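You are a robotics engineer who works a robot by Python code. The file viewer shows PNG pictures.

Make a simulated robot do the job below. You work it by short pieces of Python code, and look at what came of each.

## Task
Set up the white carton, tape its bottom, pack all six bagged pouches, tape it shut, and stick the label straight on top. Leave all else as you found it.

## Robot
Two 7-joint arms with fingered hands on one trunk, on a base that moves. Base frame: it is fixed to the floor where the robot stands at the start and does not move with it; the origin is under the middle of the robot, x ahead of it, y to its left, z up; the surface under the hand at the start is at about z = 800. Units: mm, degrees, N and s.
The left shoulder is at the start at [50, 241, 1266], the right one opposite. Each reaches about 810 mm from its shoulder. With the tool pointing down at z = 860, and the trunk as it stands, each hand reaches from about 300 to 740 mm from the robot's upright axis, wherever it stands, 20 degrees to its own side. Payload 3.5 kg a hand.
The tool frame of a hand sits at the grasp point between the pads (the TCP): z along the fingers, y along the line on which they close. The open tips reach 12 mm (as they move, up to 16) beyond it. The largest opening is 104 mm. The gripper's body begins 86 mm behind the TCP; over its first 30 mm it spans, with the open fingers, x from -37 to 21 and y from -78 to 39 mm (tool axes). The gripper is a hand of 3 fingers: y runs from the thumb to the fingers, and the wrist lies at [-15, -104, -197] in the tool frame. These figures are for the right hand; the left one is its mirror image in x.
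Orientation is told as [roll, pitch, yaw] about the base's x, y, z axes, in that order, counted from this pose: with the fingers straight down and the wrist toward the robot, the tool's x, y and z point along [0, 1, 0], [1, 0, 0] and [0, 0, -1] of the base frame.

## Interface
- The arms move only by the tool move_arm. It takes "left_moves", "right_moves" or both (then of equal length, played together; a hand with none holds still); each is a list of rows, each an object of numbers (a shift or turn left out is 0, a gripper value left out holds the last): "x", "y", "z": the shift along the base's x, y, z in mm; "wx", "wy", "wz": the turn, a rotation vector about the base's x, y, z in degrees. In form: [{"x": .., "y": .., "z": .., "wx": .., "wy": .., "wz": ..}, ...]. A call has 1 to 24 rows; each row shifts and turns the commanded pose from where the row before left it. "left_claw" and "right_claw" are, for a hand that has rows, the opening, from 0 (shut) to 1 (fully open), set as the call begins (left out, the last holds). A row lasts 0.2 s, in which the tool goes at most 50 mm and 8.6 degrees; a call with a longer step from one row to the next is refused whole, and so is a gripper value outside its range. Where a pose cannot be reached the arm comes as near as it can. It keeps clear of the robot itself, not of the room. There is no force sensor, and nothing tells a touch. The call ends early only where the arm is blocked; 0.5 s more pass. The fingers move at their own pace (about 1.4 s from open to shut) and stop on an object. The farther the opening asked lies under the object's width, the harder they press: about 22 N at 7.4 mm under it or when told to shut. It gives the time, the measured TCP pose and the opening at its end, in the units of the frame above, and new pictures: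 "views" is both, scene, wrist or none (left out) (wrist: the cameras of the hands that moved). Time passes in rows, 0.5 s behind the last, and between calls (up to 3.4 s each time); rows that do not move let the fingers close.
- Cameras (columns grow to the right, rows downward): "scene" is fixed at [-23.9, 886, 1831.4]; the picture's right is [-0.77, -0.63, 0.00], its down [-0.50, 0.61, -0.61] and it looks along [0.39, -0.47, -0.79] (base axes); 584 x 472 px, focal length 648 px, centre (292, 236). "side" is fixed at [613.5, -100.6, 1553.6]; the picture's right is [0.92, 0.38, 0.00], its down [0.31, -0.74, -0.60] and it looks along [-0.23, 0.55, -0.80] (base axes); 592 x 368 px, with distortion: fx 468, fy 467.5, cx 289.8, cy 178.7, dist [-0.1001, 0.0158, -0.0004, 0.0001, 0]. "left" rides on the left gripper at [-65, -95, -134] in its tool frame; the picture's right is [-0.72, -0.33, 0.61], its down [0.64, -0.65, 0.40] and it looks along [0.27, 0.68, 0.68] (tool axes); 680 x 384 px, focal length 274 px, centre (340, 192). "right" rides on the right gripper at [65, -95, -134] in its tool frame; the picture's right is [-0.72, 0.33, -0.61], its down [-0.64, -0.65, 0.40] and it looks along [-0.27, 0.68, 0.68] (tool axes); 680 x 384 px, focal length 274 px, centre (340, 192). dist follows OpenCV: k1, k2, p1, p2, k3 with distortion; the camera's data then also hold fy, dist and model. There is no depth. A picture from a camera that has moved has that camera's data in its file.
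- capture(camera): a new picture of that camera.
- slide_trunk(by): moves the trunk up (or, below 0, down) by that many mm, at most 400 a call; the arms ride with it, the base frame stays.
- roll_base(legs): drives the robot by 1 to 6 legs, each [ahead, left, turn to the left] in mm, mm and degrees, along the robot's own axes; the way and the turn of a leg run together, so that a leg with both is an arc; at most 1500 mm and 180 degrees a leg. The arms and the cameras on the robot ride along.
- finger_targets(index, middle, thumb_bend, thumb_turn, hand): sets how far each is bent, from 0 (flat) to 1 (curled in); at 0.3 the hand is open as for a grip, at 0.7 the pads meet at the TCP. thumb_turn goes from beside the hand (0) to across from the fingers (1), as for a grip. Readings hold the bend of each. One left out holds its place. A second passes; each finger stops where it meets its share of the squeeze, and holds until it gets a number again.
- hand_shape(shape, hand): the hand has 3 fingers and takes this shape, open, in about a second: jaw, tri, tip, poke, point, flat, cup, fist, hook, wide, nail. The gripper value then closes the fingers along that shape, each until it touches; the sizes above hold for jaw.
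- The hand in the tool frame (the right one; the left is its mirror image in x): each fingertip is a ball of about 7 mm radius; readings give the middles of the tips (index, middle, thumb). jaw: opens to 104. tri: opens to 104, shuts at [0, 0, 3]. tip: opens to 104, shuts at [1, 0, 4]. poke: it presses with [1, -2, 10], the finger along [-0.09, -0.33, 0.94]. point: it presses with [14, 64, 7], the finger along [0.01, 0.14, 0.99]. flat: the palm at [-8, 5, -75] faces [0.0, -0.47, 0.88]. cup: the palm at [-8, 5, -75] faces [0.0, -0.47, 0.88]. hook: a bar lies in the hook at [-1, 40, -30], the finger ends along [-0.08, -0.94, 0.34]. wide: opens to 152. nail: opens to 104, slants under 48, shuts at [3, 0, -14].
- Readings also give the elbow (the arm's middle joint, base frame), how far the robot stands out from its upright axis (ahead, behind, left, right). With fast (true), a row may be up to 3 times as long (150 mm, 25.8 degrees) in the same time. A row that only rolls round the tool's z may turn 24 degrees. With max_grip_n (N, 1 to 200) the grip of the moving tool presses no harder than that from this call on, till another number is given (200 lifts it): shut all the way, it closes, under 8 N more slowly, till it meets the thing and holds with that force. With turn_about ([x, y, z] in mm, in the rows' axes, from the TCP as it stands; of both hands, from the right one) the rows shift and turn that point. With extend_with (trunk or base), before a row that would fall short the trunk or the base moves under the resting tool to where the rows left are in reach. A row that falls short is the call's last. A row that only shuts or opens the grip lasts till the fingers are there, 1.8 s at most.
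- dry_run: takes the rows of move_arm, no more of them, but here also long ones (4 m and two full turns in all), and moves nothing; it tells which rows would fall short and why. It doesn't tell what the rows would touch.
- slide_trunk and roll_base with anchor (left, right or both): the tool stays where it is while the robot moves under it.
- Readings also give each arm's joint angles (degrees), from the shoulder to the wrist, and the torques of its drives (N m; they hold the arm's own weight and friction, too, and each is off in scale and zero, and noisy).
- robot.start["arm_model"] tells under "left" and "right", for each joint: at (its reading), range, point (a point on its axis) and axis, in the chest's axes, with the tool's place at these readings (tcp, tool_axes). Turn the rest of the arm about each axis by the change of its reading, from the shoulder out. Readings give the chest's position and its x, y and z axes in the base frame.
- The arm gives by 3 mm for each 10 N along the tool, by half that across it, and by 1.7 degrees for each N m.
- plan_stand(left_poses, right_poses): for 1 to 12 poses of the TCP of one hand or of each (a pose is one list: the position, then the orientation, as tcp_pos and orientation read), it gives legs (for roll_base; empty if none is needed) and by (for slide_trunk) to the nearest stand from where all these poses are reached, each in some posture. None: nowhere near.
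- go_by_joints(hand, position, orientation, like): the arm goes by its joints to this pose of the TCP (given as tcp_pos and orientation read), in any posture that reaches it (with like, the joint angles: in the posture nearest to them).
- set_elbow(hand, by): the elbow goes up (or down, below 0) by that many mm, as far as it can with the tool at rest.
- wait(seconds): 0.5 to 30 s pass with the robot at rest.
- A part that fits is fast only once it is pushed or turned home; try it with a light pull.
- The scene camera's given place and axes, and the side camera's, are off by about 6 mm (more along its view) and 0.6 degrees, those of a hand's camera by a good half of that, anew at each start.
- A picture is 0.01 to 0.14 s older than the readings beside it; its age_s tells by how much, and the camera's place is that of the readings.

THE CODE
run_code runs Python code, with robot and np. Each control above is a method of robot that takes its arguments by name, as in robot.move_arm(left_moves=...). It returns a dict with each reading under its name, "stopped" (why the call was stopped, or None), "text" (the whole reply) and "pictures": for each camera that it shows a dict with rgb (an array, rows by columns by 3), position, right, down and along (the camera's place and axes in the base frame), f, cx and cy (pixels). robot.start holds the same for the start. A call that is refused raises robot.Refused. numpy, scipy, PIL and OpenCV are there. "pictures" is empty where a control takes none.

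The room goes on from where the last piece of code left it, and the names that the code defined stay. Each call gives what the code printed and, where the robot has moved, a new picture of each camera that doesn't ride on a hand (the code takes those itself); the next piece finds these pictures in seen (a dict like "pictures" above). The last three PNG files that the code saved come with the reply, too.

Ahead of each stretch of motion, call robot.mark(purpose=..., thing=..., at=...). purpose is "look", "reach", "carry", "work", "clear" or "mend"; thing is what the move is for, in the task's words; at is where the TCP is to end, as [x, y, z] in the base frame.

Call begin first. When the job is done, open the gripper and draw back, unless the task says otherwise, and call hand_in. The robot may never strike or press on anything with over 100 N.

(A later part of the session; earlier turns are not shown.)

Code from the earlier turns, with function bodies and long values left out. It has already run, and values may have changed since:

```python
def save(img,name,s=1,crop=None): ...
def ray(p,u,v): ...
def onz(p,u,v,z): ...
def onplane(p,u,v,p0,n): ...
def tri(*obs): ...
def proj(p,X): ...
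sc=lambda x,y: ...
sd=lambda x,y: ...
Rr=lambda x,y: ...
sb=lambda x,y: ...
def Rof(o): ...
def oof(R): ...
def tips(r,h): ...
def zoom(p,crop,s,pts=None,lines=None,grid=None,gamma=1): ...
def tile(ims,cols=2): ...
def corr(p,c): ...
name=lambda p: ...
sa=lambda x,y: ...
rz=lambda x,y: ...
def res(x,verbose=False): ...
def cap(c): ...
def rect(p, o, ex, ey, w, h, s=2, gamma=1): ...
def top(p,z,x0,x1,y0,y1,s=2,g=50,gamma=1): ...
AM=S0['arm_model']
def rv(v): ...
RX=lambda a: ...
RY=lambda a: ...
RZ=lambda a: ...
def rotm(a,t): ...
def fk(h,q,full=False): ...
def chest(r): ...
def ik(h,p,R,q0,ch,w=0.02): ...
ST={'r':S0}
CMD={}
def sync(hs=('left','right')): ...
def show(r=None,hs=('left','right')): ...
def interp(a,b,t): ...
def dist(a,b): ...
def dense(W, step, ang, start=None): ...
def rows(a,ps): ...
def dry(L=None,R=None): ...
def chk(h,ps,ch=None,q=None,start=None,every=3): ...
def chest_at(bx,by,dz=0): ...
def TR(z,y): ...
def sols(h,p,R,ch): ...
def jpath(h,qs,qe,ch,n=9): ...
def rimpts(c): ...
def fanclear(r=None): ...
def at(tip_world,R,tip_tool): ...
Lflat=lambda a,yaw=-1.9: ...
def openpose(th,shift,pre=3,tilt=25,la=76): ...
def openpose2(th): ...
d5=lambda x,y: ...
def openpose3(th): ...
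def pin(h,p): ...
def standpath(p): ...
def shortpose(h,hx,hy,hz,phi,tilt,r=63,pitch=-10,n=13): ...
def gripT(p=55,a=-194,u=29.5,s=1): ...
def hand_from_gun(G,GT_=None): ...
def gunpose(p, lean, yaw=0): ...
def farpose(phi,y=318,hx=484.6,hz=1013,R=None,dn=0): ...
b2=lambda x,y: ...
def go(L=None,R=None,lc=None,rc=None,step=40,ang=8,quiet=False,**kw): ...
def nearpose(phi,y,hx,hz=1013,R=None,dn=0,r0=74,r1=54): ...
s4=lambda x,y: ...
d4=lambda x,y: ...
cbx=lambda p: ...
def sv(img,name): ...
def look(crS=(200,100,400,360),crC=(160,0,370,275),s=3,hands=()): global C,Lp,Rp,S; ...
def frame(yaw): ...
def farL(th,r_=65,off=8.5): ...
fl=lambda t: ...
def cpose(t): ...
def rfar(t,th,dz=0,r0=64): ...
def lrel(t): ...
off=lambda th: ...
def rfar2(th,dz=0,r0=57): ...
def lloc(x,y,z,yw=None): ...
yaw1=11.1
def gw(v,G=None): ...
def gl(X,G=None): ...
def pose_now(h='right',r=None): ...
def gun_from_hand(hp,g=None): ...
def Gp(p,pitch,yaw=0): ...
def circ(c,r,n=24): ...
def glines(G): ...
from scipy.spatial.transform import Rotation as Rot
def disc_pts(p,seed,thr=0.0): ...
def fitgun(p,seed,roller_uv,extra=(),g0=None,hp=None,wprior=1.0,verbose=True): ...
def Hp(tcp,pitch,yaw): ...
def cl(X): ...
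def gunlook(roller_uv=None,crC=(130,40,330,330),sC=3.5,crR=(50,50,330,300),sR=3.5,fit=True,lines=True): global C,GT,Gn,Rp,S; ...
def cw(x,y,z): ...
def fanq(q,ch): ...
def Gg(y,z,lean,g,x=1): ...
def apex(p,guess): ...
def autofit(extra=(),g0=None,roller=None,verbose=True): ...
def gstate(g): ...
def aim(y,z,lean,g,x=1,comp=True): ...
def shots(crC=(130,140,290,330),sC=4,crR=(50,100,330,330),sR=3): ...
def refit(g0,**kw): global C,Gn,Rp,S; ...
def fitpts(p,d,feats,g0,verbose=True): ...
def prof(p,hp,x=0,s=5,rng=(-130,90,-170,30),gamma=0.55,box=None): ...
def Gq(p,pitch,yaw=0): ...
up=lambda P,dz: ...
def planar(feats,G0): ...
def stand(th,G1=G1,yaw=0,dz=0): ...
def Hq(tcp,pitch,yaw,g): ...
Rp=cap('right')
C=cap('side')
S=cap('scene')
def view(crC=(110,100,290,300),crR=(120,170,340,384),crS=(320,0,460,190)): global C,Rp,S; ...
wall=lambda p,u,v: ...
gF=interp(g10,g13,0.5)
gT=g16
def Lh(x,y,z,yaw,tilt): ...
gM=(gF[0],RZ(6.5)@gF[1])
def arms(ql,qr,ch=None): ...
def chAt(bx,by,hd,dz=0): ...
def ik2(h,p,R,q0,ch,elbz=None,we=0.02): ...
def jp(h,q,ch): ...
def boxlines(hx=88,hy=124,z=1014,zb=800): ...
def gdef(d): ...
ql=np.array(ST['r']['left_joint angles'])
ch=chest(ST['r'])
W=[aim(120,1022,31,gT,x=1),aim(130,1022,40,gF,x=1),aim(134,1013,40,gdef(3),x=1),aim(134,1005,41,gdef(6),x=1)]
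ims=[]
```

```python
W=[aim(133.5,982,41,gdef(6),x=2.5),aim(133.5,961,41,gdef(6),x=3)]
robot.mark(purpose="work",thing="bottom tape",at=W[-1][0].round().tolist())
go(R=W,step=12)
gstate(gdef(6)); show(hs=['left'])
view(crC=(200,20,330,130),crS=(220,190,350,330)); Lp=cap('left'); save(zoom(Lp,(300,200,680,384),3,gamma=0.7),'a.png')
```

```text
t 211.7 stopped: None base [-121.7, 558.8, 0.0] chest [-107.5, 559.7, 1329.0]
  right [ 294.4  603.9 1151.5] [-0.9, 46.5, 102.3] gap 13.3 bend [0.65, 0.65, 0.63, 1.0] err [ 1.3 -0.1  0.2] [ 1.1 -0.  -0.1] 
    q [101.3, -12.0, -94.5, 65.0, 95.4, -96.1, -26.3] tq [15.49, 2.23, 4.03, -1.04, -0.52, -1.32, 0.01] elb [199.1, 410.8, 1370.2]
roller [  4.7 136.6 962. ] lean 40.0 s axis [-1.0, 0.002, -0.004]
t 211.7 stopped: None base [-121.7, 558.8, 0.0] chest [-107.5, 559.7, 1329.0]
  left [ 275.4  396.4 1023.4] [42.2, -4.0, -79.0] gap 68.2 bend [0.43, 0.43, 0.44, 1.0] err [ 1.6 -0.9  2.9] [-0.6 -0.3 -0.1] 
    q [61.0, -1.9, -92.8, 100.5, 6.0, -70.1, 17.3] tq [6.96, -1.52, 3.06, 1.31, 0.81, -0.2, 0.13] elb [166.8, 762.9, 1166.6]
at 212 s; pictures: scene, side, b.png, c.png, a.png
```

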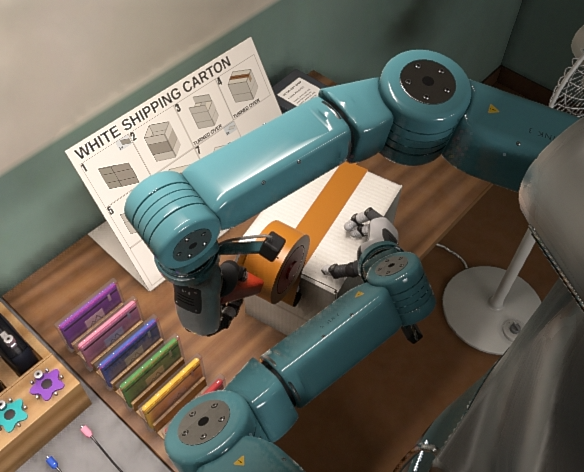

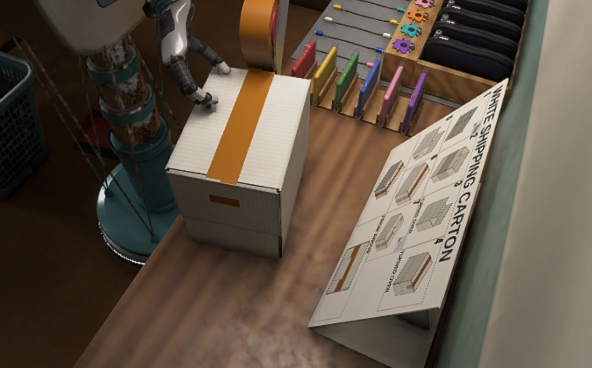

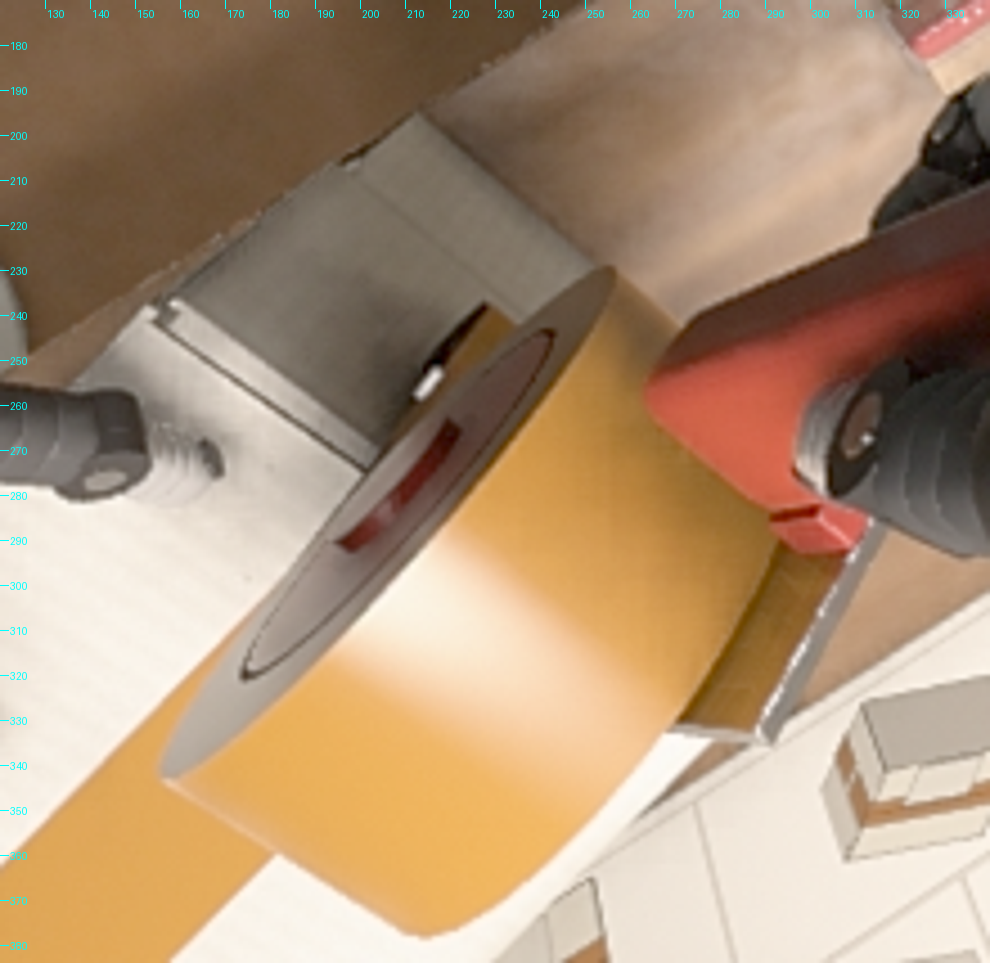

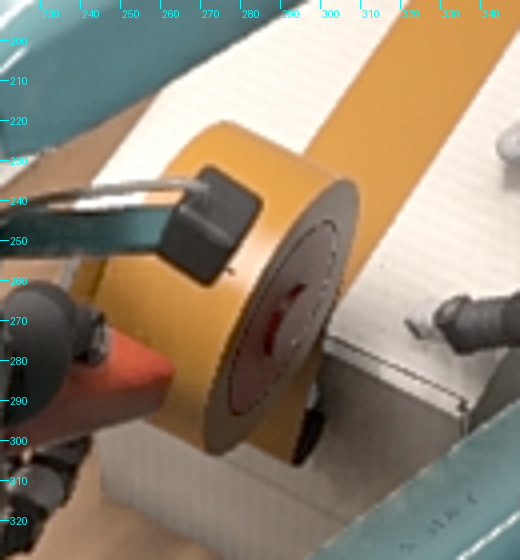

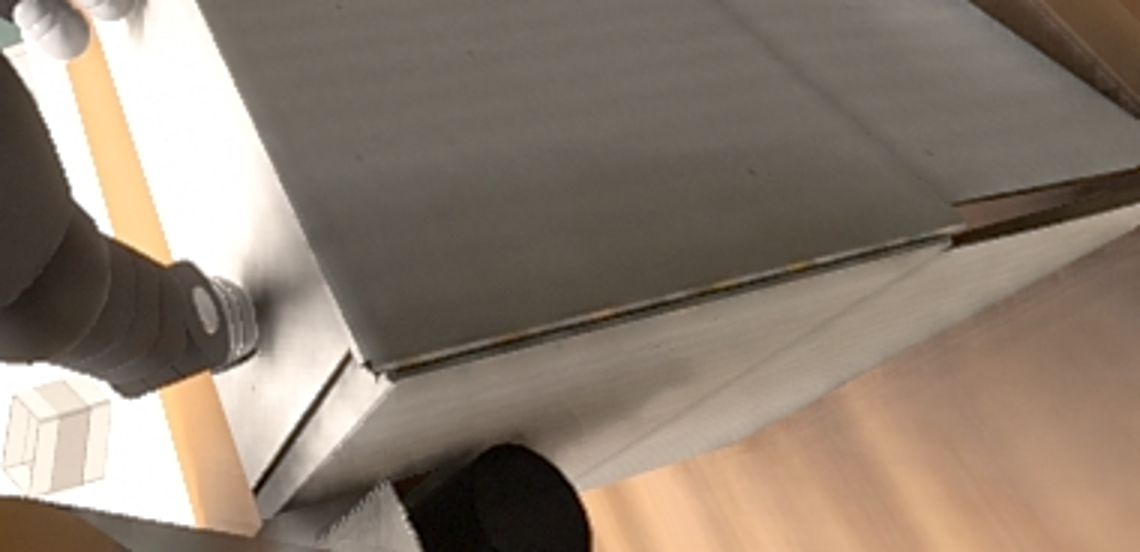

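```python
def lane(sg,y=123,zt=1012):
    L=[[cw(-23,sg*y,zt),cw(25,sg*y,zt),cw(25,sg*y,zt-60),cw(-23,sg*y,zt-60),cw(-23,sg*y,zt)]]
    return L+[[cw(-23,sg*y,zt-k),cw(25,sg*y,zt-k)] for k in (20,40)]
sv(np.vstack([np.asarray(zoom(Lp,(350,320,520,384),7,gamma=0.6,lines=l)) for l in (None,lane(1))]),'a.png')
sv(np.hstack([np.asarray(zoom(S,(270,260,330,320),10,gamma=0.5,lines=l)) for l in (None,lane(1))]),'b.png')
sv(np.hstack([np.asarray(zoom(Rp,(180,220,250,290),9,gamma=0.5,lines=l)) for l in (None,lane(1))]),'c.png')
```

```text
at 212 s; pictures: a.png, b.png, c.png
```

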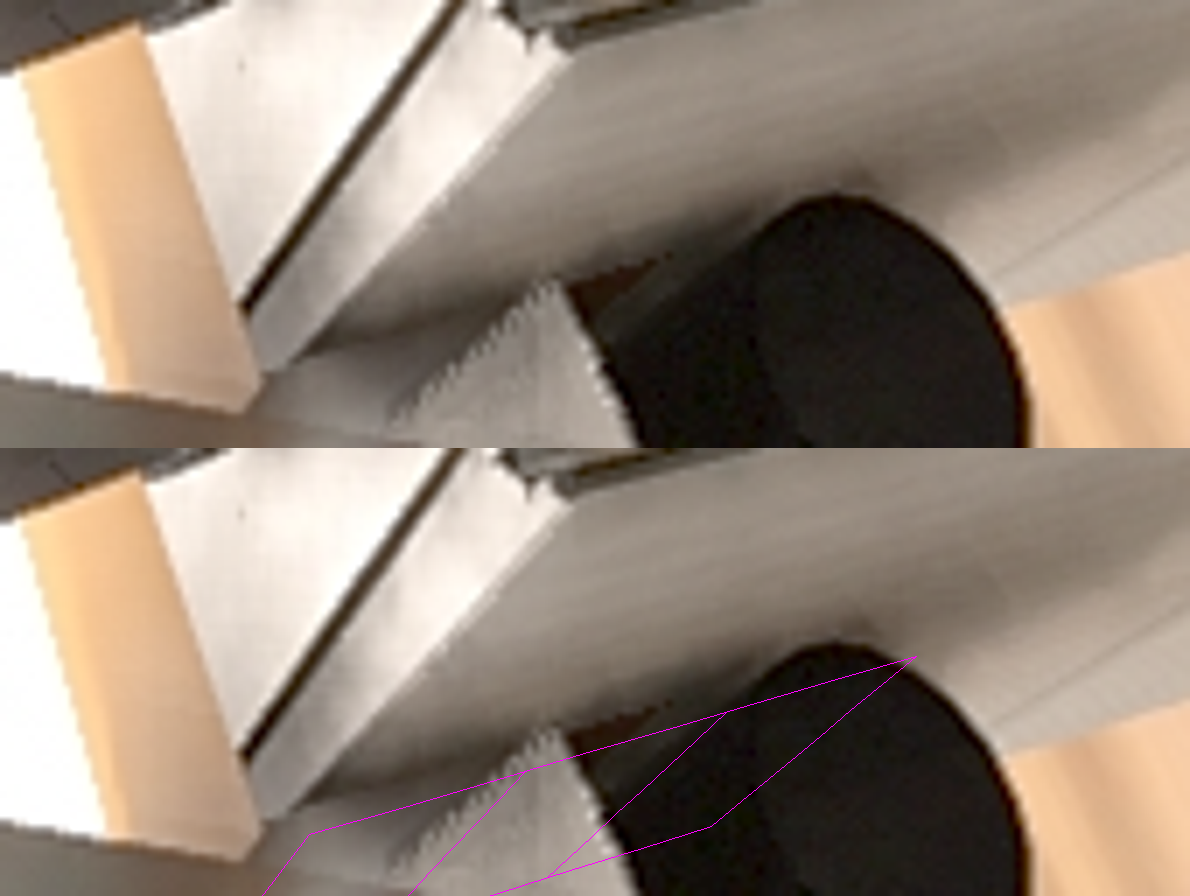

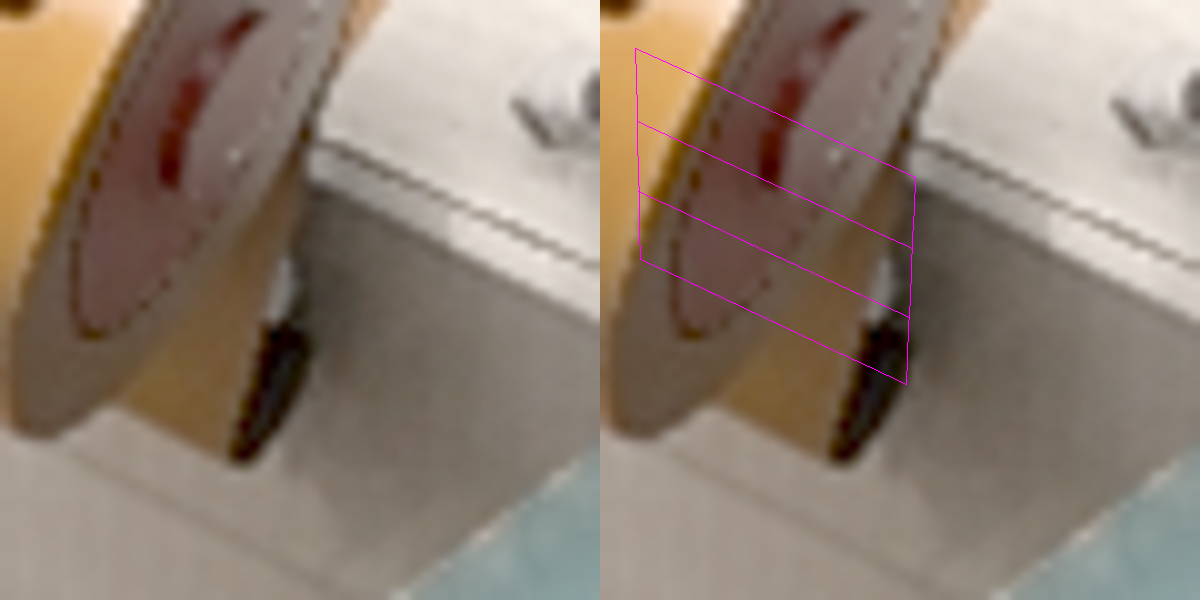

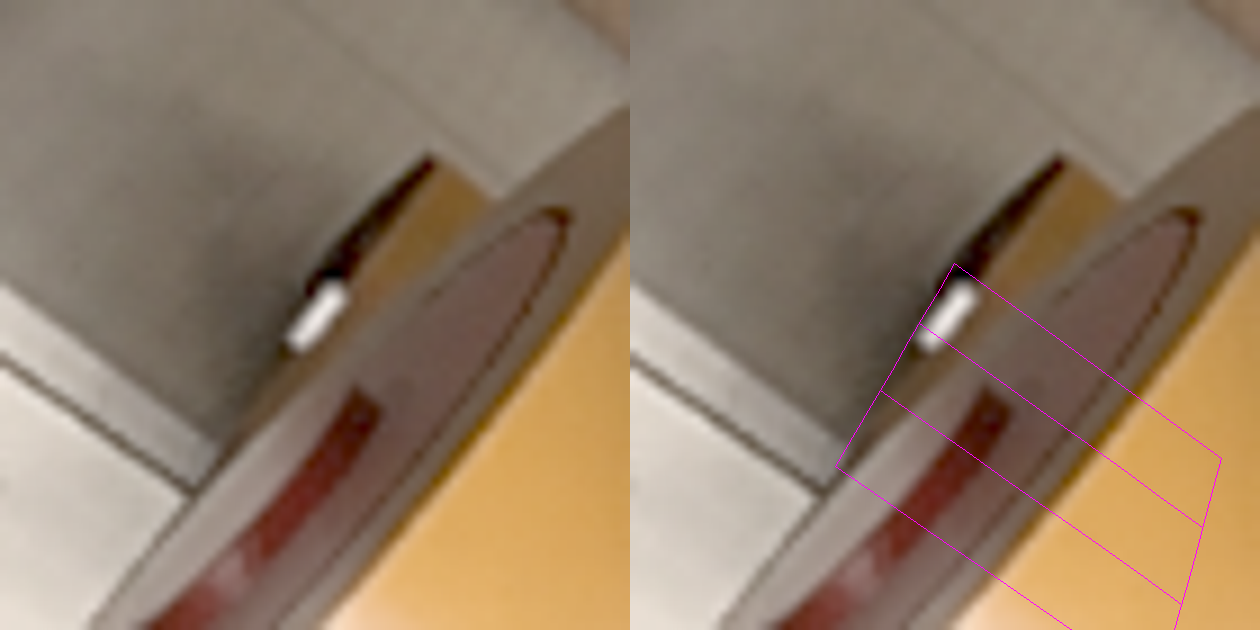

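```python
print(AM['right']['range'])
def aimY(x,y,z,lean,g,yw=0,comp=True):
    p,R=hand_from_gun(gunpose(cw(x,y,z),lean,yaw1+yw),g)
    return (p+np.array([0,0,3.*comp]),R)
g6_=gdef(6)
c,A=chest(ST['r']); b0=np.array(ST['r']['robot x, y, heading'][:2]+[0])
path=[aimY(2,155,965,41,gdef(2)),aimY(2,150,1060,36,gF),aimY(20,20,1080,32,gF,-30),aimY(10,-70,1080,32,gF,-90),aimY(0,-130,1070,34,gF,-150),aimY(0,-160,1030,40,gF,-180),aimY(0,-134,1003,41,g6_,-180),aimY(0,-134,962,41,g6_,-180)]
for bx,by,dz in ((-122,559,0),(-122,559,100),(-100,470,0),(-100,470,100)):
    ch=chAt(bx,by,0,dz); q=np.array(ST['r']['right_joint angles']); ql,el=ik('left',*CMD['left'],np.array(ST['r']['left_joint angles']),ch)
    print(bx,by,dz,'left',ql.round(),round(el,1))
    D=dense({'right':path},60,15)['right']; 
    for i,P_ in enumerate(D):
        q,e=ik('right',*P_,q,ch)
        if any(np.allclose(P_[0],w[0]) for w in path[2:]): print('   ',P_[0].round(),q.round(),'%.1f'%e,jp('right',q,ch),arms(ql,q,ch)[0])
```

```text
[[-66.0, 170.0], [-23.0, 147.0], [-147.0, 147.0], [2.0, 144.0], [-164.0, 164.0], [-115.0, 115.0], [-172.0, 172.0]]
-122 559 0 left [ 60.  -2. -92. 100.   6. -70.  16.] 0.0
    [ 387.  464. 1288.] [ 119.    8. -103.   52.  117.  -95.  -29.] 0.0 (array([ 188.,  307., 1455.]), array([ 403.,  478., 1510.])) 265.0
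    [ 459.  305. 1288.] [ 113.    8. -106.   12.  106. -100.   -9.] 7.7 (array([ 201.,  307., 1422.]), array([ 467.,  298., 1509.])) 278.0
    [ 438.  148. 1274.] [ 112.   25. -104.   12.   97. -102.   32.] 6.7 (array([ 185.,  217., 1415.]), array([ 436.,  124., 1495.])) 303.0
    [ 401.   73. 1222.] [ 109.   41. -105.   22.  101. -102.   58.] 0.0 (array([ 152.,  143., 1389.]), array([ 399.,   23., 1440.])) 315.0
    [ 396.   96. 1193.] [ 105.   45. -104.   28.  108. -101.   61.] 0.0 (array([ 144.,  128., 1373.]), array([ 400.,   20., 1404.])) 315.0
    [ 396.   96. 1152.] [ 101.   47. -103.   33.  108.  -96.   63.] 0.0 (array([ 138.,  118., 1354.]), array([ 400.,   20., 1363.])) 315.0
-122 559 100 left [ 50.  -2. -97.  86.  -6. -57.  21.] 0.0
    [ 387.  464. 1288.] [107.  13. -99.  65. 106. -87. -22.] 0.0 (array([ 205.,  280., 1498.]), array([ 403.,  478., 1510.])) 265.0
    [ 459.  305. 1288.] [ 105.   18. -103.   33.  102.  -90.    2.] 0.0 (array([ 204.,  254., 1482.]), array([ 479.,  297., 1510.])) 337.0
    [ 438.  148. 1274.] [ 104.   36. -104.   32.   99.  -93.   43.] 0.0 (array([ 172.,  167., 1472.]), array([ 446.,  121., 1496.])) 371.0
    [ 401.   73. 1222.] [  98.   49. -101.   36.  101.  -91.   64.] 0.0 (array([ 134.,  113., 1443.]), array([ 399.,   23., 1440.])) 376.0
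    [ 396.   96. 1193.] [ 93.  48. -98.  33. 106. -91.  62.] 0.0 (array([ 138.,  117., 1423.]), array([ 400.,   20., 1404.])) 369.0
    [ 396.   96. 1152.] [ 87.  46. -96.  30. 106. -87.  60.] 0.0 (array([ 143.,  124., 1401.]), array([ 400.,   20., 1363.])) 351.0
-100 470 0 left [ 59.  15. -94. 120.   3. -73.  17.] 0.0
    [ 387.  464. 1288.] [118.  -5. -99.  44. 116. -96. -23.] 0.0 (array([ 207.,  288., 1449.]), array([ 403.,  478., 1510.])) 265.0
    [ 459.  305. 1288.] [ 115.    6. -107.   27.  111.  -99.    7.] 0.0 (array([ 219.,  227., 1435.]), array([ 479.,  297., 1510.])) 336.0
    [ 438.  148. 1274.] [ 121.   34. -114.   50.  109.  -99.   60.] 0.0 (array([ 175.,   83., 1441.]), array([ 446.,  121., 1496.])) 359.0
    [ 401.   73. 1222.] [ 119.   53. -113.   65.  108.  -96.   87.] 0.0 (array([ 122.,    5., 1407.]), array([ 399.,   23., 1440.])) 359.0
    [ 396.   96. 1193.] [ 113.   55. -109.   67.  112.  -93.   88.] 0.0 (array([ 121.,   -1., 1387.]), array([ 400.,   20., 1404.])) 359.0
    [ 396.   96. 1152.] [ 107.   57. -107.   69.  110.  -89.   88.] 0.0 (array([ 121.,   -5., 1367.]), array([ 400.,   20., 1363.])) 351.0
-100 470 100 left [ 49.  15. -99. 106. -10. -60.  22.] 0.0
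    [ 387.  464. 1288.] [106.   0. -96.  58. 105. -87. -16.] 0.0 (array([ 230.,  259., 1494.]), array([ 403.,  478., 1510.])) 265.0
    [ 459.  305. 1288.] [ 106.   16. -103.   48.  103.  -88.   18.] 0.0 (array([ 227.,  178., 1491.]), array([ 479.,  297., 1510.])) 337.0
    [ 438.  148. 1274.] [ 109.   41. -107.   62.  101.  -90.   66.] 0.0 (array([ 175.,   55., 1487.]), array([ 446.,  121., 1496.])) 392.0
    [ 401.   73. 1222.] [ 103.   57. -104.   70.  101.  -87.   89.] 0.0 (array([ 121.,   -7., 1454.]), array([ 399.,   23., 1440.])) 402.0
    [ 396.   96. 1193.] [  97.   57. -101.   69.  105.  -84.   87.] 0.0 (array([ 123.,   -7., 1435.]), array([ 400.,   20., 1404.])) 369.0
    [ 396.   96. 1152.] [  91.   56. -100.   67.  104.  -80.   86.] 0.0 (array([ 126.,   -4., 1416.]), array([ 400.,   20., 1363.])) 351.0
at 212 s; pictures: none, as the robot has not moved
```

```python
g4_=gdef(4)
path=[aimY(2,158,968,40,g4_),aimY(2,156,1030,36,g4_),aimY(5,110,1062,33,g4_),aimY(0,10,1062,30,g4_,-25),aimY(-35,-75,1062,30,g4_,-85),aimY(-25,-135,1055,33,g4_,-145),aimY(0,-158,1030,39,g4_,-178),aimY(1,-152,1008,41,g6_,-180)]
ch=chest(ST['r']);q=np.array(ST['r']['right_joint angles']);ql=np.array(ST['r']['left_joint angles'])
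for P_ in dense({'right':path},60,15)['right']:
    q,e=ik('right',*P_,q,ch)
    if any(np.allclose(P_[0],w[0]) for w in path): print('   ',P_[0].round(),q.round(),'%.1f'%e,jp('right',q,ch),arms(ql,q,ch)[0])
t=robot.dry_run(right_moves=rows(CMD['right'],path))['text'];print(t)
if t.startswith('every'):
    robot.mark(purpose="carry",thing="tape gun",at=path[-1][0].round().tolist())
    go(R=path,step=[12,30,40,45,45,45,30,20])
    show(hs=['left']); print(fanclear())
    view(crC=(150,90,310,270),crS=(220,150,420,340))
```

```text
[ 288.  625. 1160.] [104. -15. -96.  62. 100. -94. -27.] 0.0 (array([ 192.,  426., 1381.]), array([ 286.,  690., 1374.])) 137.0
    [ 291.  609. 1230.] [115. -10. -96.  64. 111. -94. -30.] 0.0 (array([ 185.,  402., 1433.]), array([ 292.,  660., 1448.])) 155.0
    [ 305.  555. 1268.] [120.   1. -98.  71. 117. -92. -34.] 0.0 (array([ 183.,  345., 1463.]), array([ 308.,  594., 1488.])) 189.0
    [ 359.  445. 1273.] [ 121.   15. -104.   68.  118.  -92.  -27.] 0.0 (array([ 181.,  270., 1461.]), array([ 376.,  468., 1495.])) 232.0
    [ 407.  297. 1273.] [ 119.   26. -111.   51.  112.  -96.    5.] 0.0 (array([ 172.,  212., 1444.]), array([ 435.,  294., 1495.])) 295.0
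    [ 418.  147. 1261.] [ 112.   27. -110.   14.  105. -104.   28.] 0.5 (array([ 182.,  206., 1409.]), array([ 436.,  113., 1481.])) 302.0
    [ 404.   80. 1225.] [ 107.   37. -105.   12.  103. -104.   51.] 3.6 (array([ 167.,  163., 1386.]), array([ 402.,   21., 1440.])) 308.0
    [ 401.   78. 1198.] [ 104.   38. -102.   12.  105. -103.   52.] 4.5 (array([ 165.,  156., 1370.]), array([ 398.,    6., 1409.])) 308.0
right hand would fall short: row 7, 8 (row 7: the arm is stretched; short by 71.0 mm and 31.0 degrees; no clear posture reaches the last pose from here; it does with the base 100.0 mm ahead and 0.0 to the left; it does with the tool turned by [-9.0, -9.0, -8.0] degrees about the base axes; with extend_with the robot looks for a place from which the rows are in reach)
right fingertips at the last pose, as now bent (base frame): [[409.0, 73.0, 1185.0], [392.0, 69.0, 1186.0], [400.0, 91.0, 1209.0]]
at 212 s; pictures: scene, side
```

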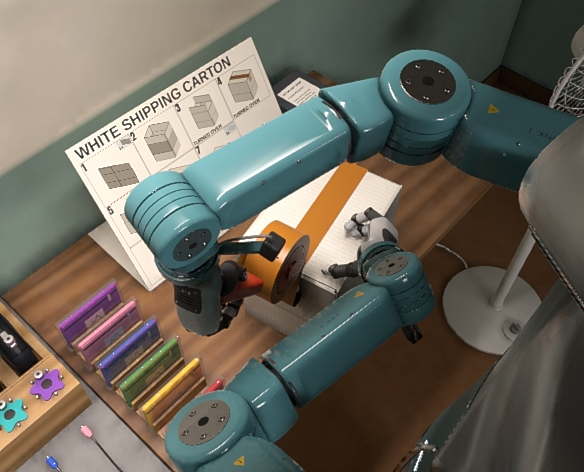

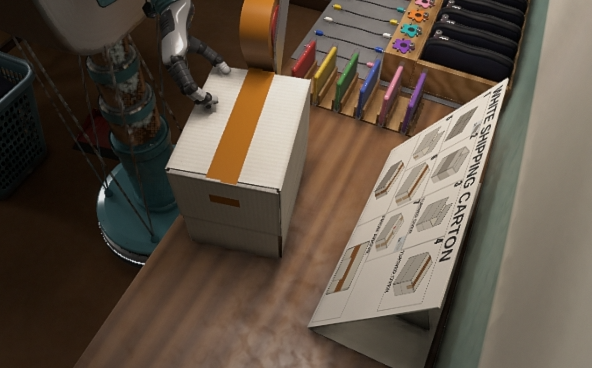

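```python
robot.mark(purpose="carry",thing="tape gun",at=path[2][0].round().tolist())
go(R=path[:3],step=[12,30,40])
S=cap('scene'); save(zoom(S,(220,200,380,350),5,gamma=0.7),'a.png')
Lc=CMD['left']; errL=np.array(ST['r']['left_tcp_pos'])-Lc[0]
r=robot.roll_base(legs=[[24,-100,0]],anchor="left"); ST['r']=r; sync(['right']); CMD['right']=(CMD['right'][0]+[0,0,2.5],CMD['right'][1])
show(); print(errL); gstate(g4_)
view(crC=(150,90,310,270),crS=(220,150,420,340))
```

```text
t 213.6 stopped: None base [-121.7, 558.8, 0.1] chest [-107.0, 559.6, 1329.2]
  right [ 305.7  554.7 1266. ] [-0.7, 37.0, 102.8] gap 13.3 bend [0.66, 0.65, 0.63, 1.0] err [ 0.9  0.2 -1.9] [0.5 0.3 0.2] 
    q [111.8, 1.6, -85.7, 71.1, 106.1, -100.1, -31.2] tq [16.63, 1.41, 4.91, -1.88, -0.13, -0.44, 0.07] elb [201.0, 342.1, 1430.5]
t 216.4 stopped: None base [-99.8, 461.4, 0.2] chest [-82.0, 461.0, 1329.3]
  left [ 274.9  396.5 1024.8] [42.3, -3.8, -78.8] gap 68.2 bend [0.43, 0.43, 0.44, 1.0] err [ 1.1 -0.8  4.3] [-0.3 -0.4  0.1] 
    q [59.8, 16.5, -94.8, 122.2, 2.6, -73.4, 18.8] tq [6.93, 0.78, 2.63, 1.19, 0.94, -0.41, 0.11] elb [182.8, 761.3, 1164.7]
  right [ 329.   455.8 1266.6] [-0.5, 37.1, 102.8] gap 13.2 bend [0.66, 0.65, 0.63, 1.0] err [ 0.   0.  -2.5] [0. 0. 0.] 
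    q [111.8, 1.5, -85.8, 71.0, 106.1, -100.1, -31.2] tq [16.1, 1.38, 5.27, -1.77, -0.12, -0.44, 0.02] elb [223.0, 243.0, 1428.9]
[ 1.5 -1.1  2.9]
roller [   8.8   10.  1062.9] lean 32.6 s axis [-1.0, -0.002, 0.006]
at 216 s; pictures: scene, side, b.png, c.png, a.png
```

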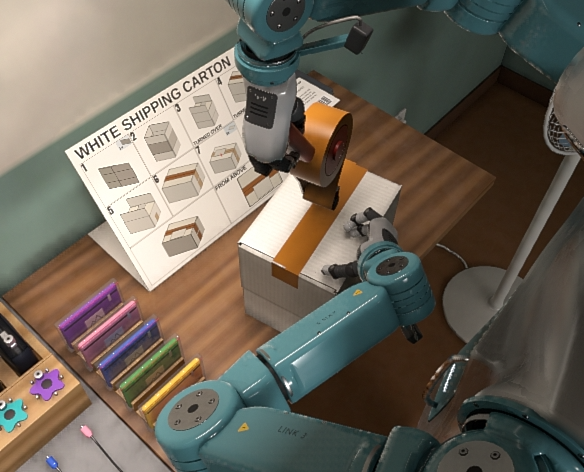

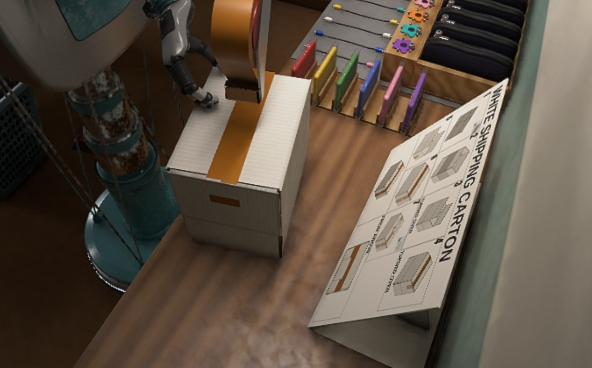

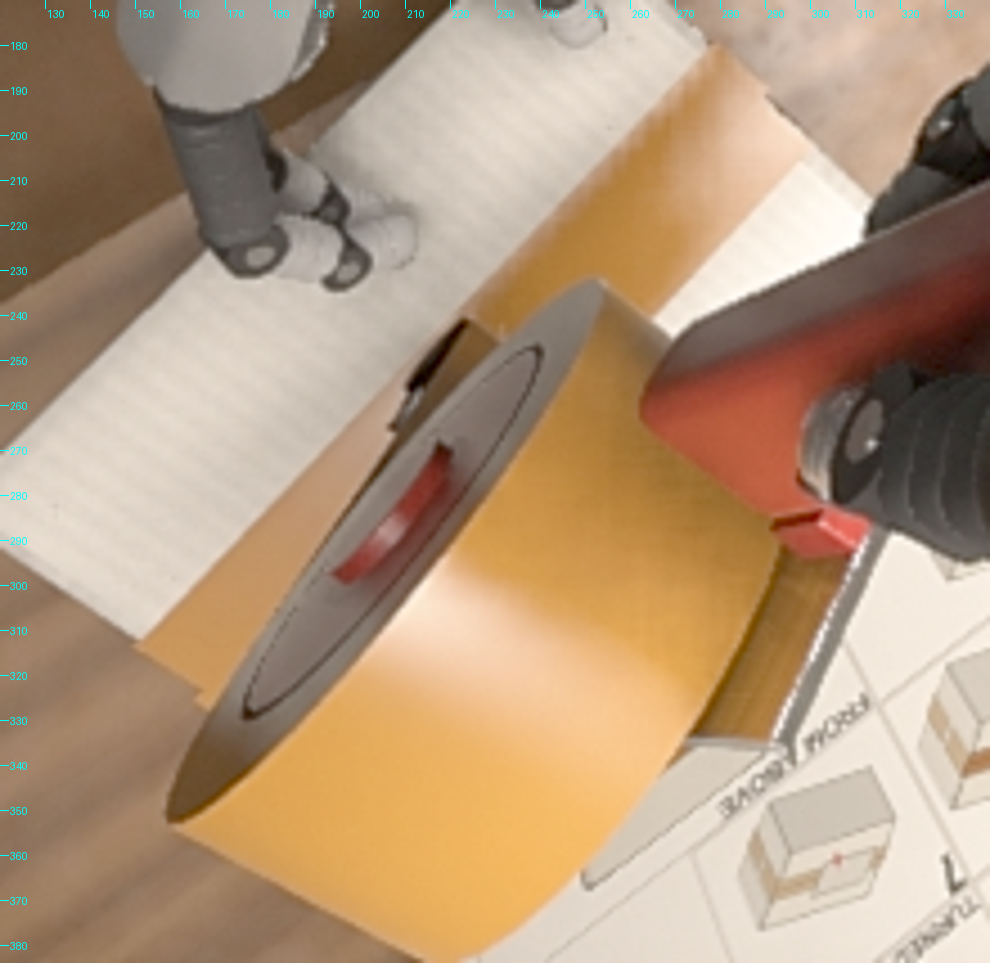

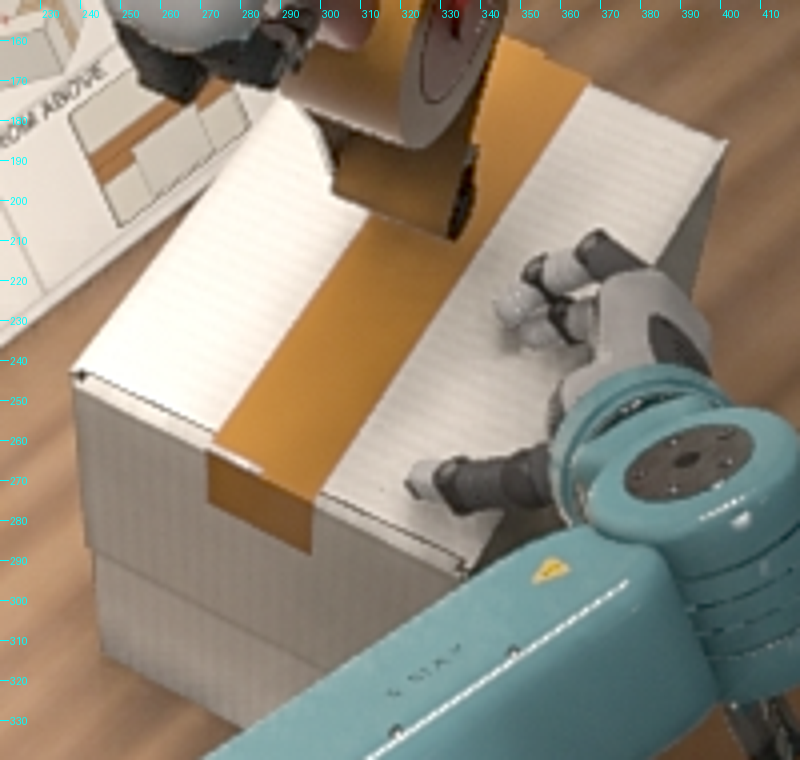

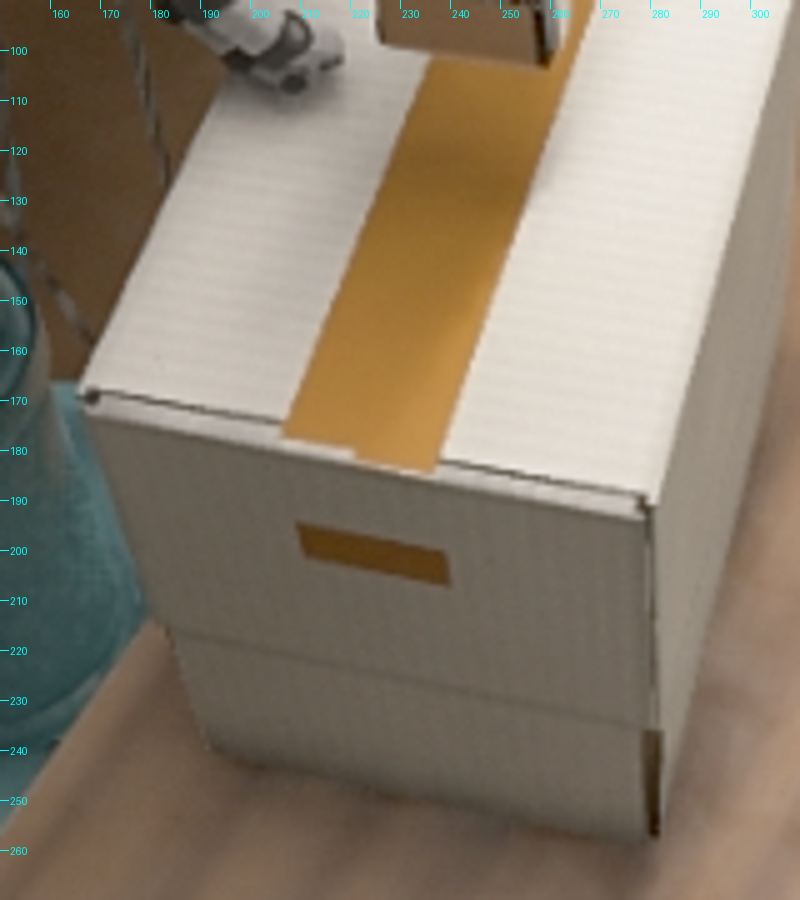

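```python
c,A=chest(ST['r']); b0=np.array(ST['r']['robot x, y, heading'][:2]+[0])
ch=chAt(-122,600,0,0); ql,el=ik('left',*CMD['left'],np.array(ST['r']['left_joint angles']),ch); print(ql.round(),el,jp('left',ql,ch))
q=np.array(ST['r']['right_joint angles'])
W=[aimY(3,156,1030,42,g4_),aimY(3,150,985,46,gdef(5)),aimY(3,133,976,46,g6_),aimY(3,133,955,46,g6_)]
for P_ in W:
    q,e=ik('right',*P_,q,ch); cam=P_[0]+P_[1]@[75,-95,-134]
    x,Rt,ps,ax=fk('left',ql,True);Pw=ch[0]+ps@ch[1].T; dc=min(np.linalg.norm(Pw[3]+(Pw[5]-Pw[3])*t-cam) for t in np.linspace(0,1,20))
    print(P_[0].round(),q.round(),'%.1f'%e,arms(ql,q,ch)[0],'cam',dc.round())
print([cl(onz(S,u,v,1014)).round(1).tolist() for u,v in [(237.6,243),(402,185),(337,292)]],[cl(onz(C,u,v,1014)).round(1).tolist() for u,v in [(165.5,168),(281.5,190)]])
```

```text
[ 59.  -9. -92.  92.   6. -69.  15.] 0.015344505106392417 (array([ 157.,  764., 1164.]), array([ 133.,  486., 1171.]))
[ 288.  629. 1218.] [114.  -9. -98.  68. 109. -96. -27.] 0.0 151.0 cam 220.0
[ 287.  636. 1164.] [ 109.  -14. -103.   66.  105.  -94.  -26.] 0.0 140.0 cam 164.0
[ 290.  619. 1155.] [ 108.  -12. -104.   69.  104.  -93.  -25.] 0.0 143.0 cam 156.0
[ 290.  619. 1134.] [ 106.  -12. -105.   70.  102.  -92.  -24.] 0.0 142.0 cam 136.0
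[[93.2, 115.6, 1014.0], [-83.9, -118.5, 1014.0], [-80.9, 120.9, 1014.0]] [[-84.9, -117.8, 1014.0], [91.1, -123.3, 1014.0]]
at 216 s; pictures: none, as the robot has not moved
```

```python
robot.mark(purpose="mend",thing="bottom tape",at=W[-1][0].round().tolist())
r=robot.roll_base(legs=[[-22,139,0]],anchor="left"); ST['r']=r; sync(['right']); CMD['right']=(CMD['right'][0]+[0,0,2.5],CMD['right'][1])
show(); gstate(g4_)
t=robot.dry_run(right_moves=rows(CMD['right'],W))['text'];print(t)
if t.startswith('every'):
    go(R=W,step=[30,25,9,8])
    gstate(g6_); show(hs=['left'])
view(crC=(200,20,330,130),crS=(220,190,350,330)); Lp=cap('left'); sv(np.vstack([np.asarray(zoom(Lp,(350,320,520,384),7,gamma=0.6,lines=l)) for l in (None,lane(1))]),'a.png')
```

```text
t 219.8 stopped: None base [-124.6, 603.2, 0.5] chest [-106.2, 601.0, 1330.2]
  left [ 274.3  398.4 1026. ] [42.4, -3.8, -78.9] gap 69.2 bend [0.44, 0.43, 0.43, 1.0] err [0.5 1.1 5.5] [-0.3 -0.5  0. ] 
    q [59.9, -9.5, -92.1, 91.7, 5.7, -69.0, 16.1] tq [8.88, -3.1, 4.77, 2.69, -0.14, 0.43, 0.15] elb [157.7, 766.4, 1168.4]
  right [ 306.9  598.  1264.3] [-0.6, 36.5, 102.8] gap 13.3 bend [0.66, 0.65, 0.63, 1.0] err [ 0.   0.  -2.5] [0. 0. 0.] 
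    q [111.5, 1.8, -85.6, 71.3, 106.1, -99.8, -31.1] tq [15.76, 1.87, 5.29, -1.39, -0.11, -0.3, 0.04] elb [200.2, 383.3, 1429.8]
roller [  14.8  156.  1059.6] lean 32.0 s axis [-1.0, -0.003, 0.004]
every row is in reach
right fingertips at the last pose, as now bent (base frame): [[281.0, 621.0, 1119.0], [299.0, 626.0, 1118.0], [291.0, 605.0, 1144.0]]
t 222.7 stopped: None base [-124.6, 603.2, 0.4] chest [-106.4, 602.5, 1330.5]
  right [ 289.4  618.5 1130.8] [-0.6, 51.7, 102.4] gap 13.2 bend [0.64, 0.65, 0.63, 1.0] err [-0.7 -0.5 -2.8] [ 0.9  0.  -0.2] 
    q [98.1, -9.4, -95.5, 70.9, 90.9, -99.1, -23.0] tq [15.79, 0.81, 4.11, -0.67, -0.51, -1.57, -0.04] elb [205.6, 442.3, 1354.0]
roller [  2.1 135.2 953.1] lean 45.2 s axis [-1.0, 0.004, -0.003]
t 222.7 stopped: None base [-124.6, 603.2, 0.4] chest [-106.4, 602.5, 1330.5]
  left [ 274.5  397.2 1028.3] [42.5, -3.7, -78.9] gap 71.4 bend [0.43, 0.43, 0.42, 0.99] err [ 0.7 -0.1  7.8] [-0.2 -0.5  0. ] 
    q [60.1, -9.7, -92.0, 91.6, 6.0, -69.1, 15.8] tq [7.99, -2.78, 4.17, 2.34, 0.48, -0.06, 0.22] elb [162.4, 764.1, 1170.6]
at 223 s; pictures: scene, side, b.png, c.png, a.png
```

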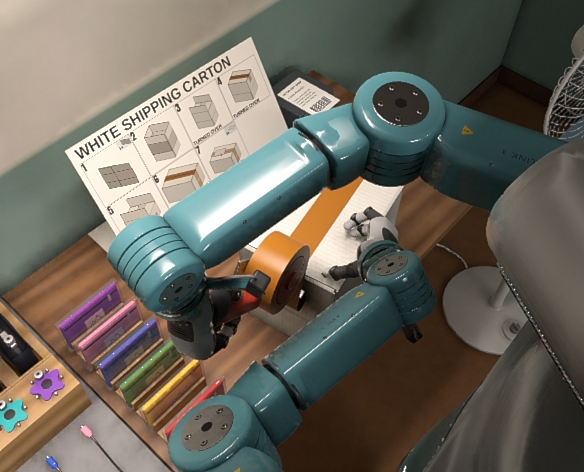

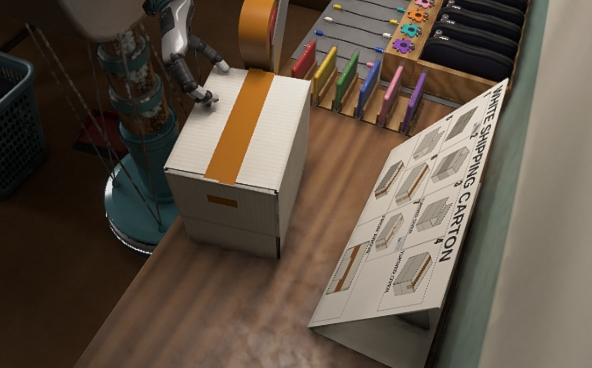

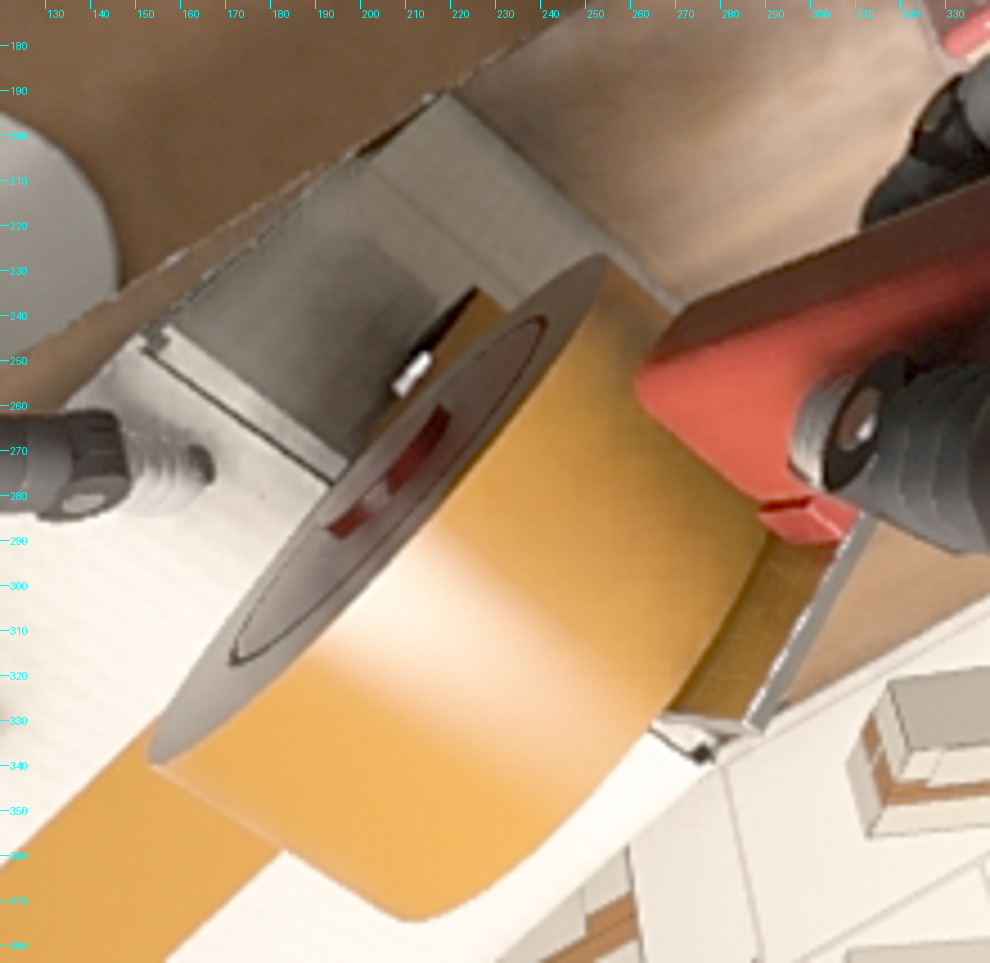

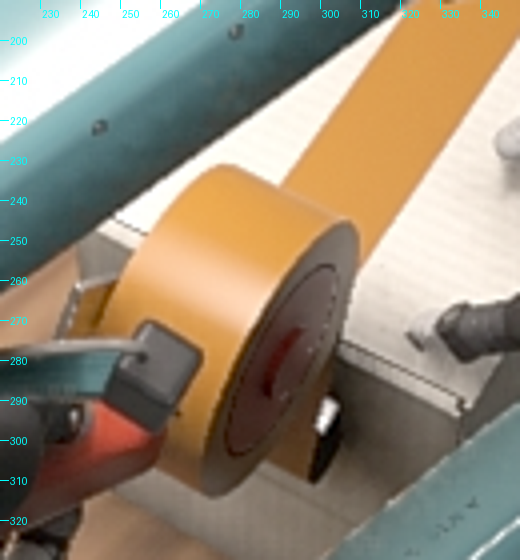

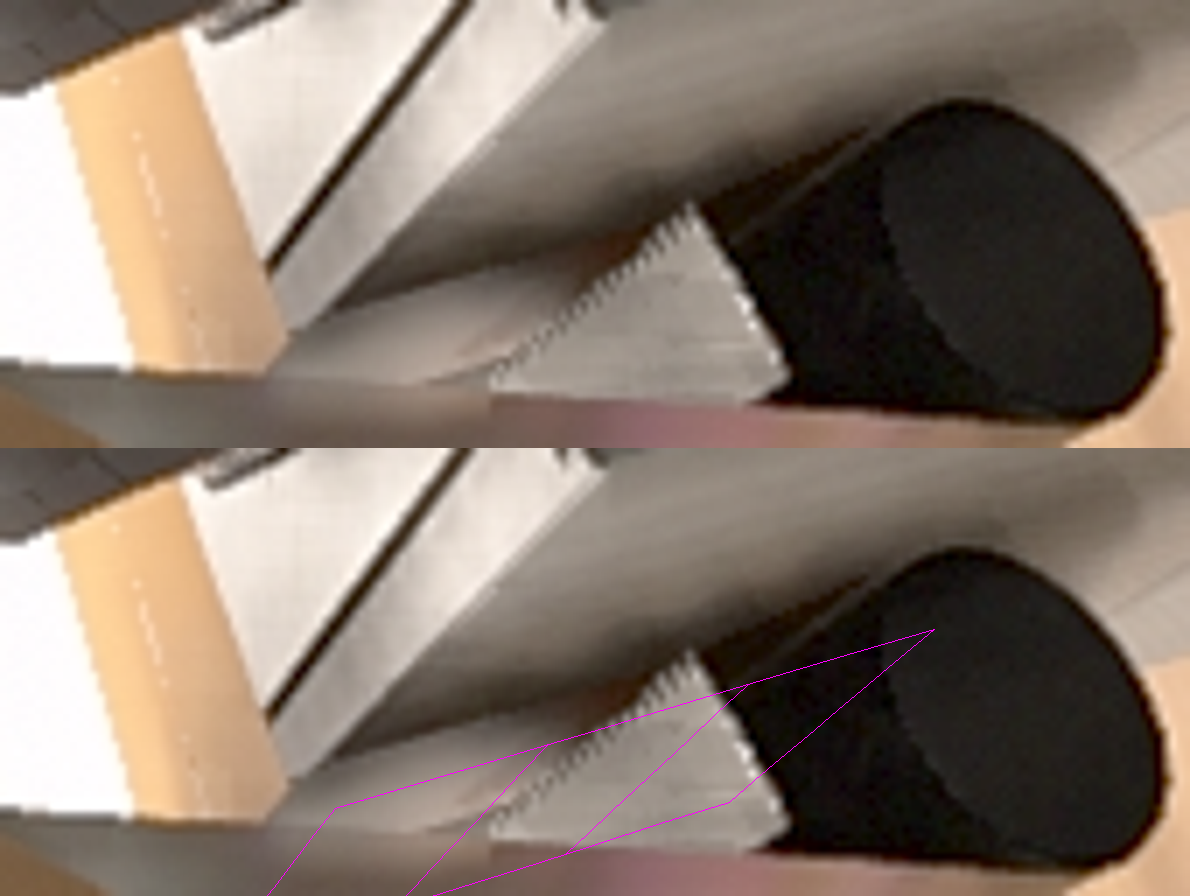

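```python
W=[aimY(2,158,962,45,g4_),aimY(2,156,1030,38,g4_),aimY(-5,140,1062,32,g4_)]
robot.mark(purpose="carry",thing="tape gun",at=W[-1][0].round().tolist())
go(R=W,step=[12,30,35])
show(hs=['left'])
r=robot.roll_base(legs=[[26,-150,0]],anchor="left"); ST['r']=r; sync(['right']); CMD['right']=(CMD['right'][0]+[0,0,2.5],CMD['right'][1])
show(); gstate(g4_)
view(crC=(150,90,310,270),crS=(220,150,420,340))
path=[aimY(-35,-75,1062,30,g4_,-85),aimY(-25,-135,1055,33,g4_,-145),aimY(0,-158,1030,39,g4_,-178),aimY(1,-152,1008,41,g6_,-180)]
print(robot.dry_run(right_moves=rows(CMD['right'],path))['text'])
```

```text
t 224.6 stopped: None base [-124.6, 603.2, 0.4] chest [-106.9, 602.3, 1330.6]
  right [ 288.   578.  1268.7] [-1.1, 36.9, 102.5] gap 12.8 bend [0.65, 0.65, 0.62, 1.0] err [-1.9 -0.5 -0.9] [-0.3 -0.2  0.2] 
    q [110.2, 6.4, -82.5, 79.9, 104.9, -101.5, -26.5] tq [16.29, 1.12, 5.41, -1.73, -0.04, -0.53, -0.03] elb [204.5, 361.3, 1425.4]
t 224.6 stopped: None base [-124.6, 603.2, 0.4] chest [-106.9, 602.3, 1330.6]
  left [ 274.2  397.5 1028. ] [42.4, -3.7, -79.0] gap 70.0 bend [0.43, 0.43, 0.43, 0.99] err [0.4 0.2 7.5] [-0.2 -0.4 -0.1] 
    q [60.2, -9.7, -92.2, 91.5, 6.1, -69.0, 16.1] tq [8.67, -2.93, 4.38, 2.31, 0.32, -0.03, 0.2] elb [159.2, 767.2, 1170.8]
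t 228.6 stopped: None base [-97.8, 452.7, 0.4] chest [-79.8, 452.5, 1329.7]
  left [ 272.7  400.  1027.7] [42.5, -3.7, -78.9] gap 71.3 bend [0.43, 0.43, 0.42, 0.99] err [-1.1  2.7  7.2] [-0.2 -0.5  0. ] 
    q [58.8, 18.2, -93.9, 124.6, 2.4, -74.4, 17.3] tq [7.64, 0.17, 3.69, 2.04, 0.16, 0.14, 0.22] elb [181.7, 761.8, 1159.2]
  right [ 315.1  430.  1267.8] [-1.1, 36.5, 102.5] gap 13.2 bend [0.64, 0.65, 0.62, 1.0] err [ 0.   0.  -2.5] [0. 0. 0.] 
    q [110.2, 6.6, -82.2, 80.0, 105.1, -101.5, -26.5] tq [16.12, 0.8, 5.03, -1.5, -0.11, -0.36, -0.03] elb [232.2, 207.5, 1422.9]
roller [  -8.1  -10.4 1063.1] lean 32.0 s axis [-1.0, -0.003, -0.003]
every row is in reach
right fingertips at the last pose, as now bent (base frame): [[405.0, 73.0, 1184.0], [391.0, 71.0, 1184.0], [397.0, 92.0, 1207.0]]
at 229 s; pictures: scene, side, b.png, c.png, a.png
```

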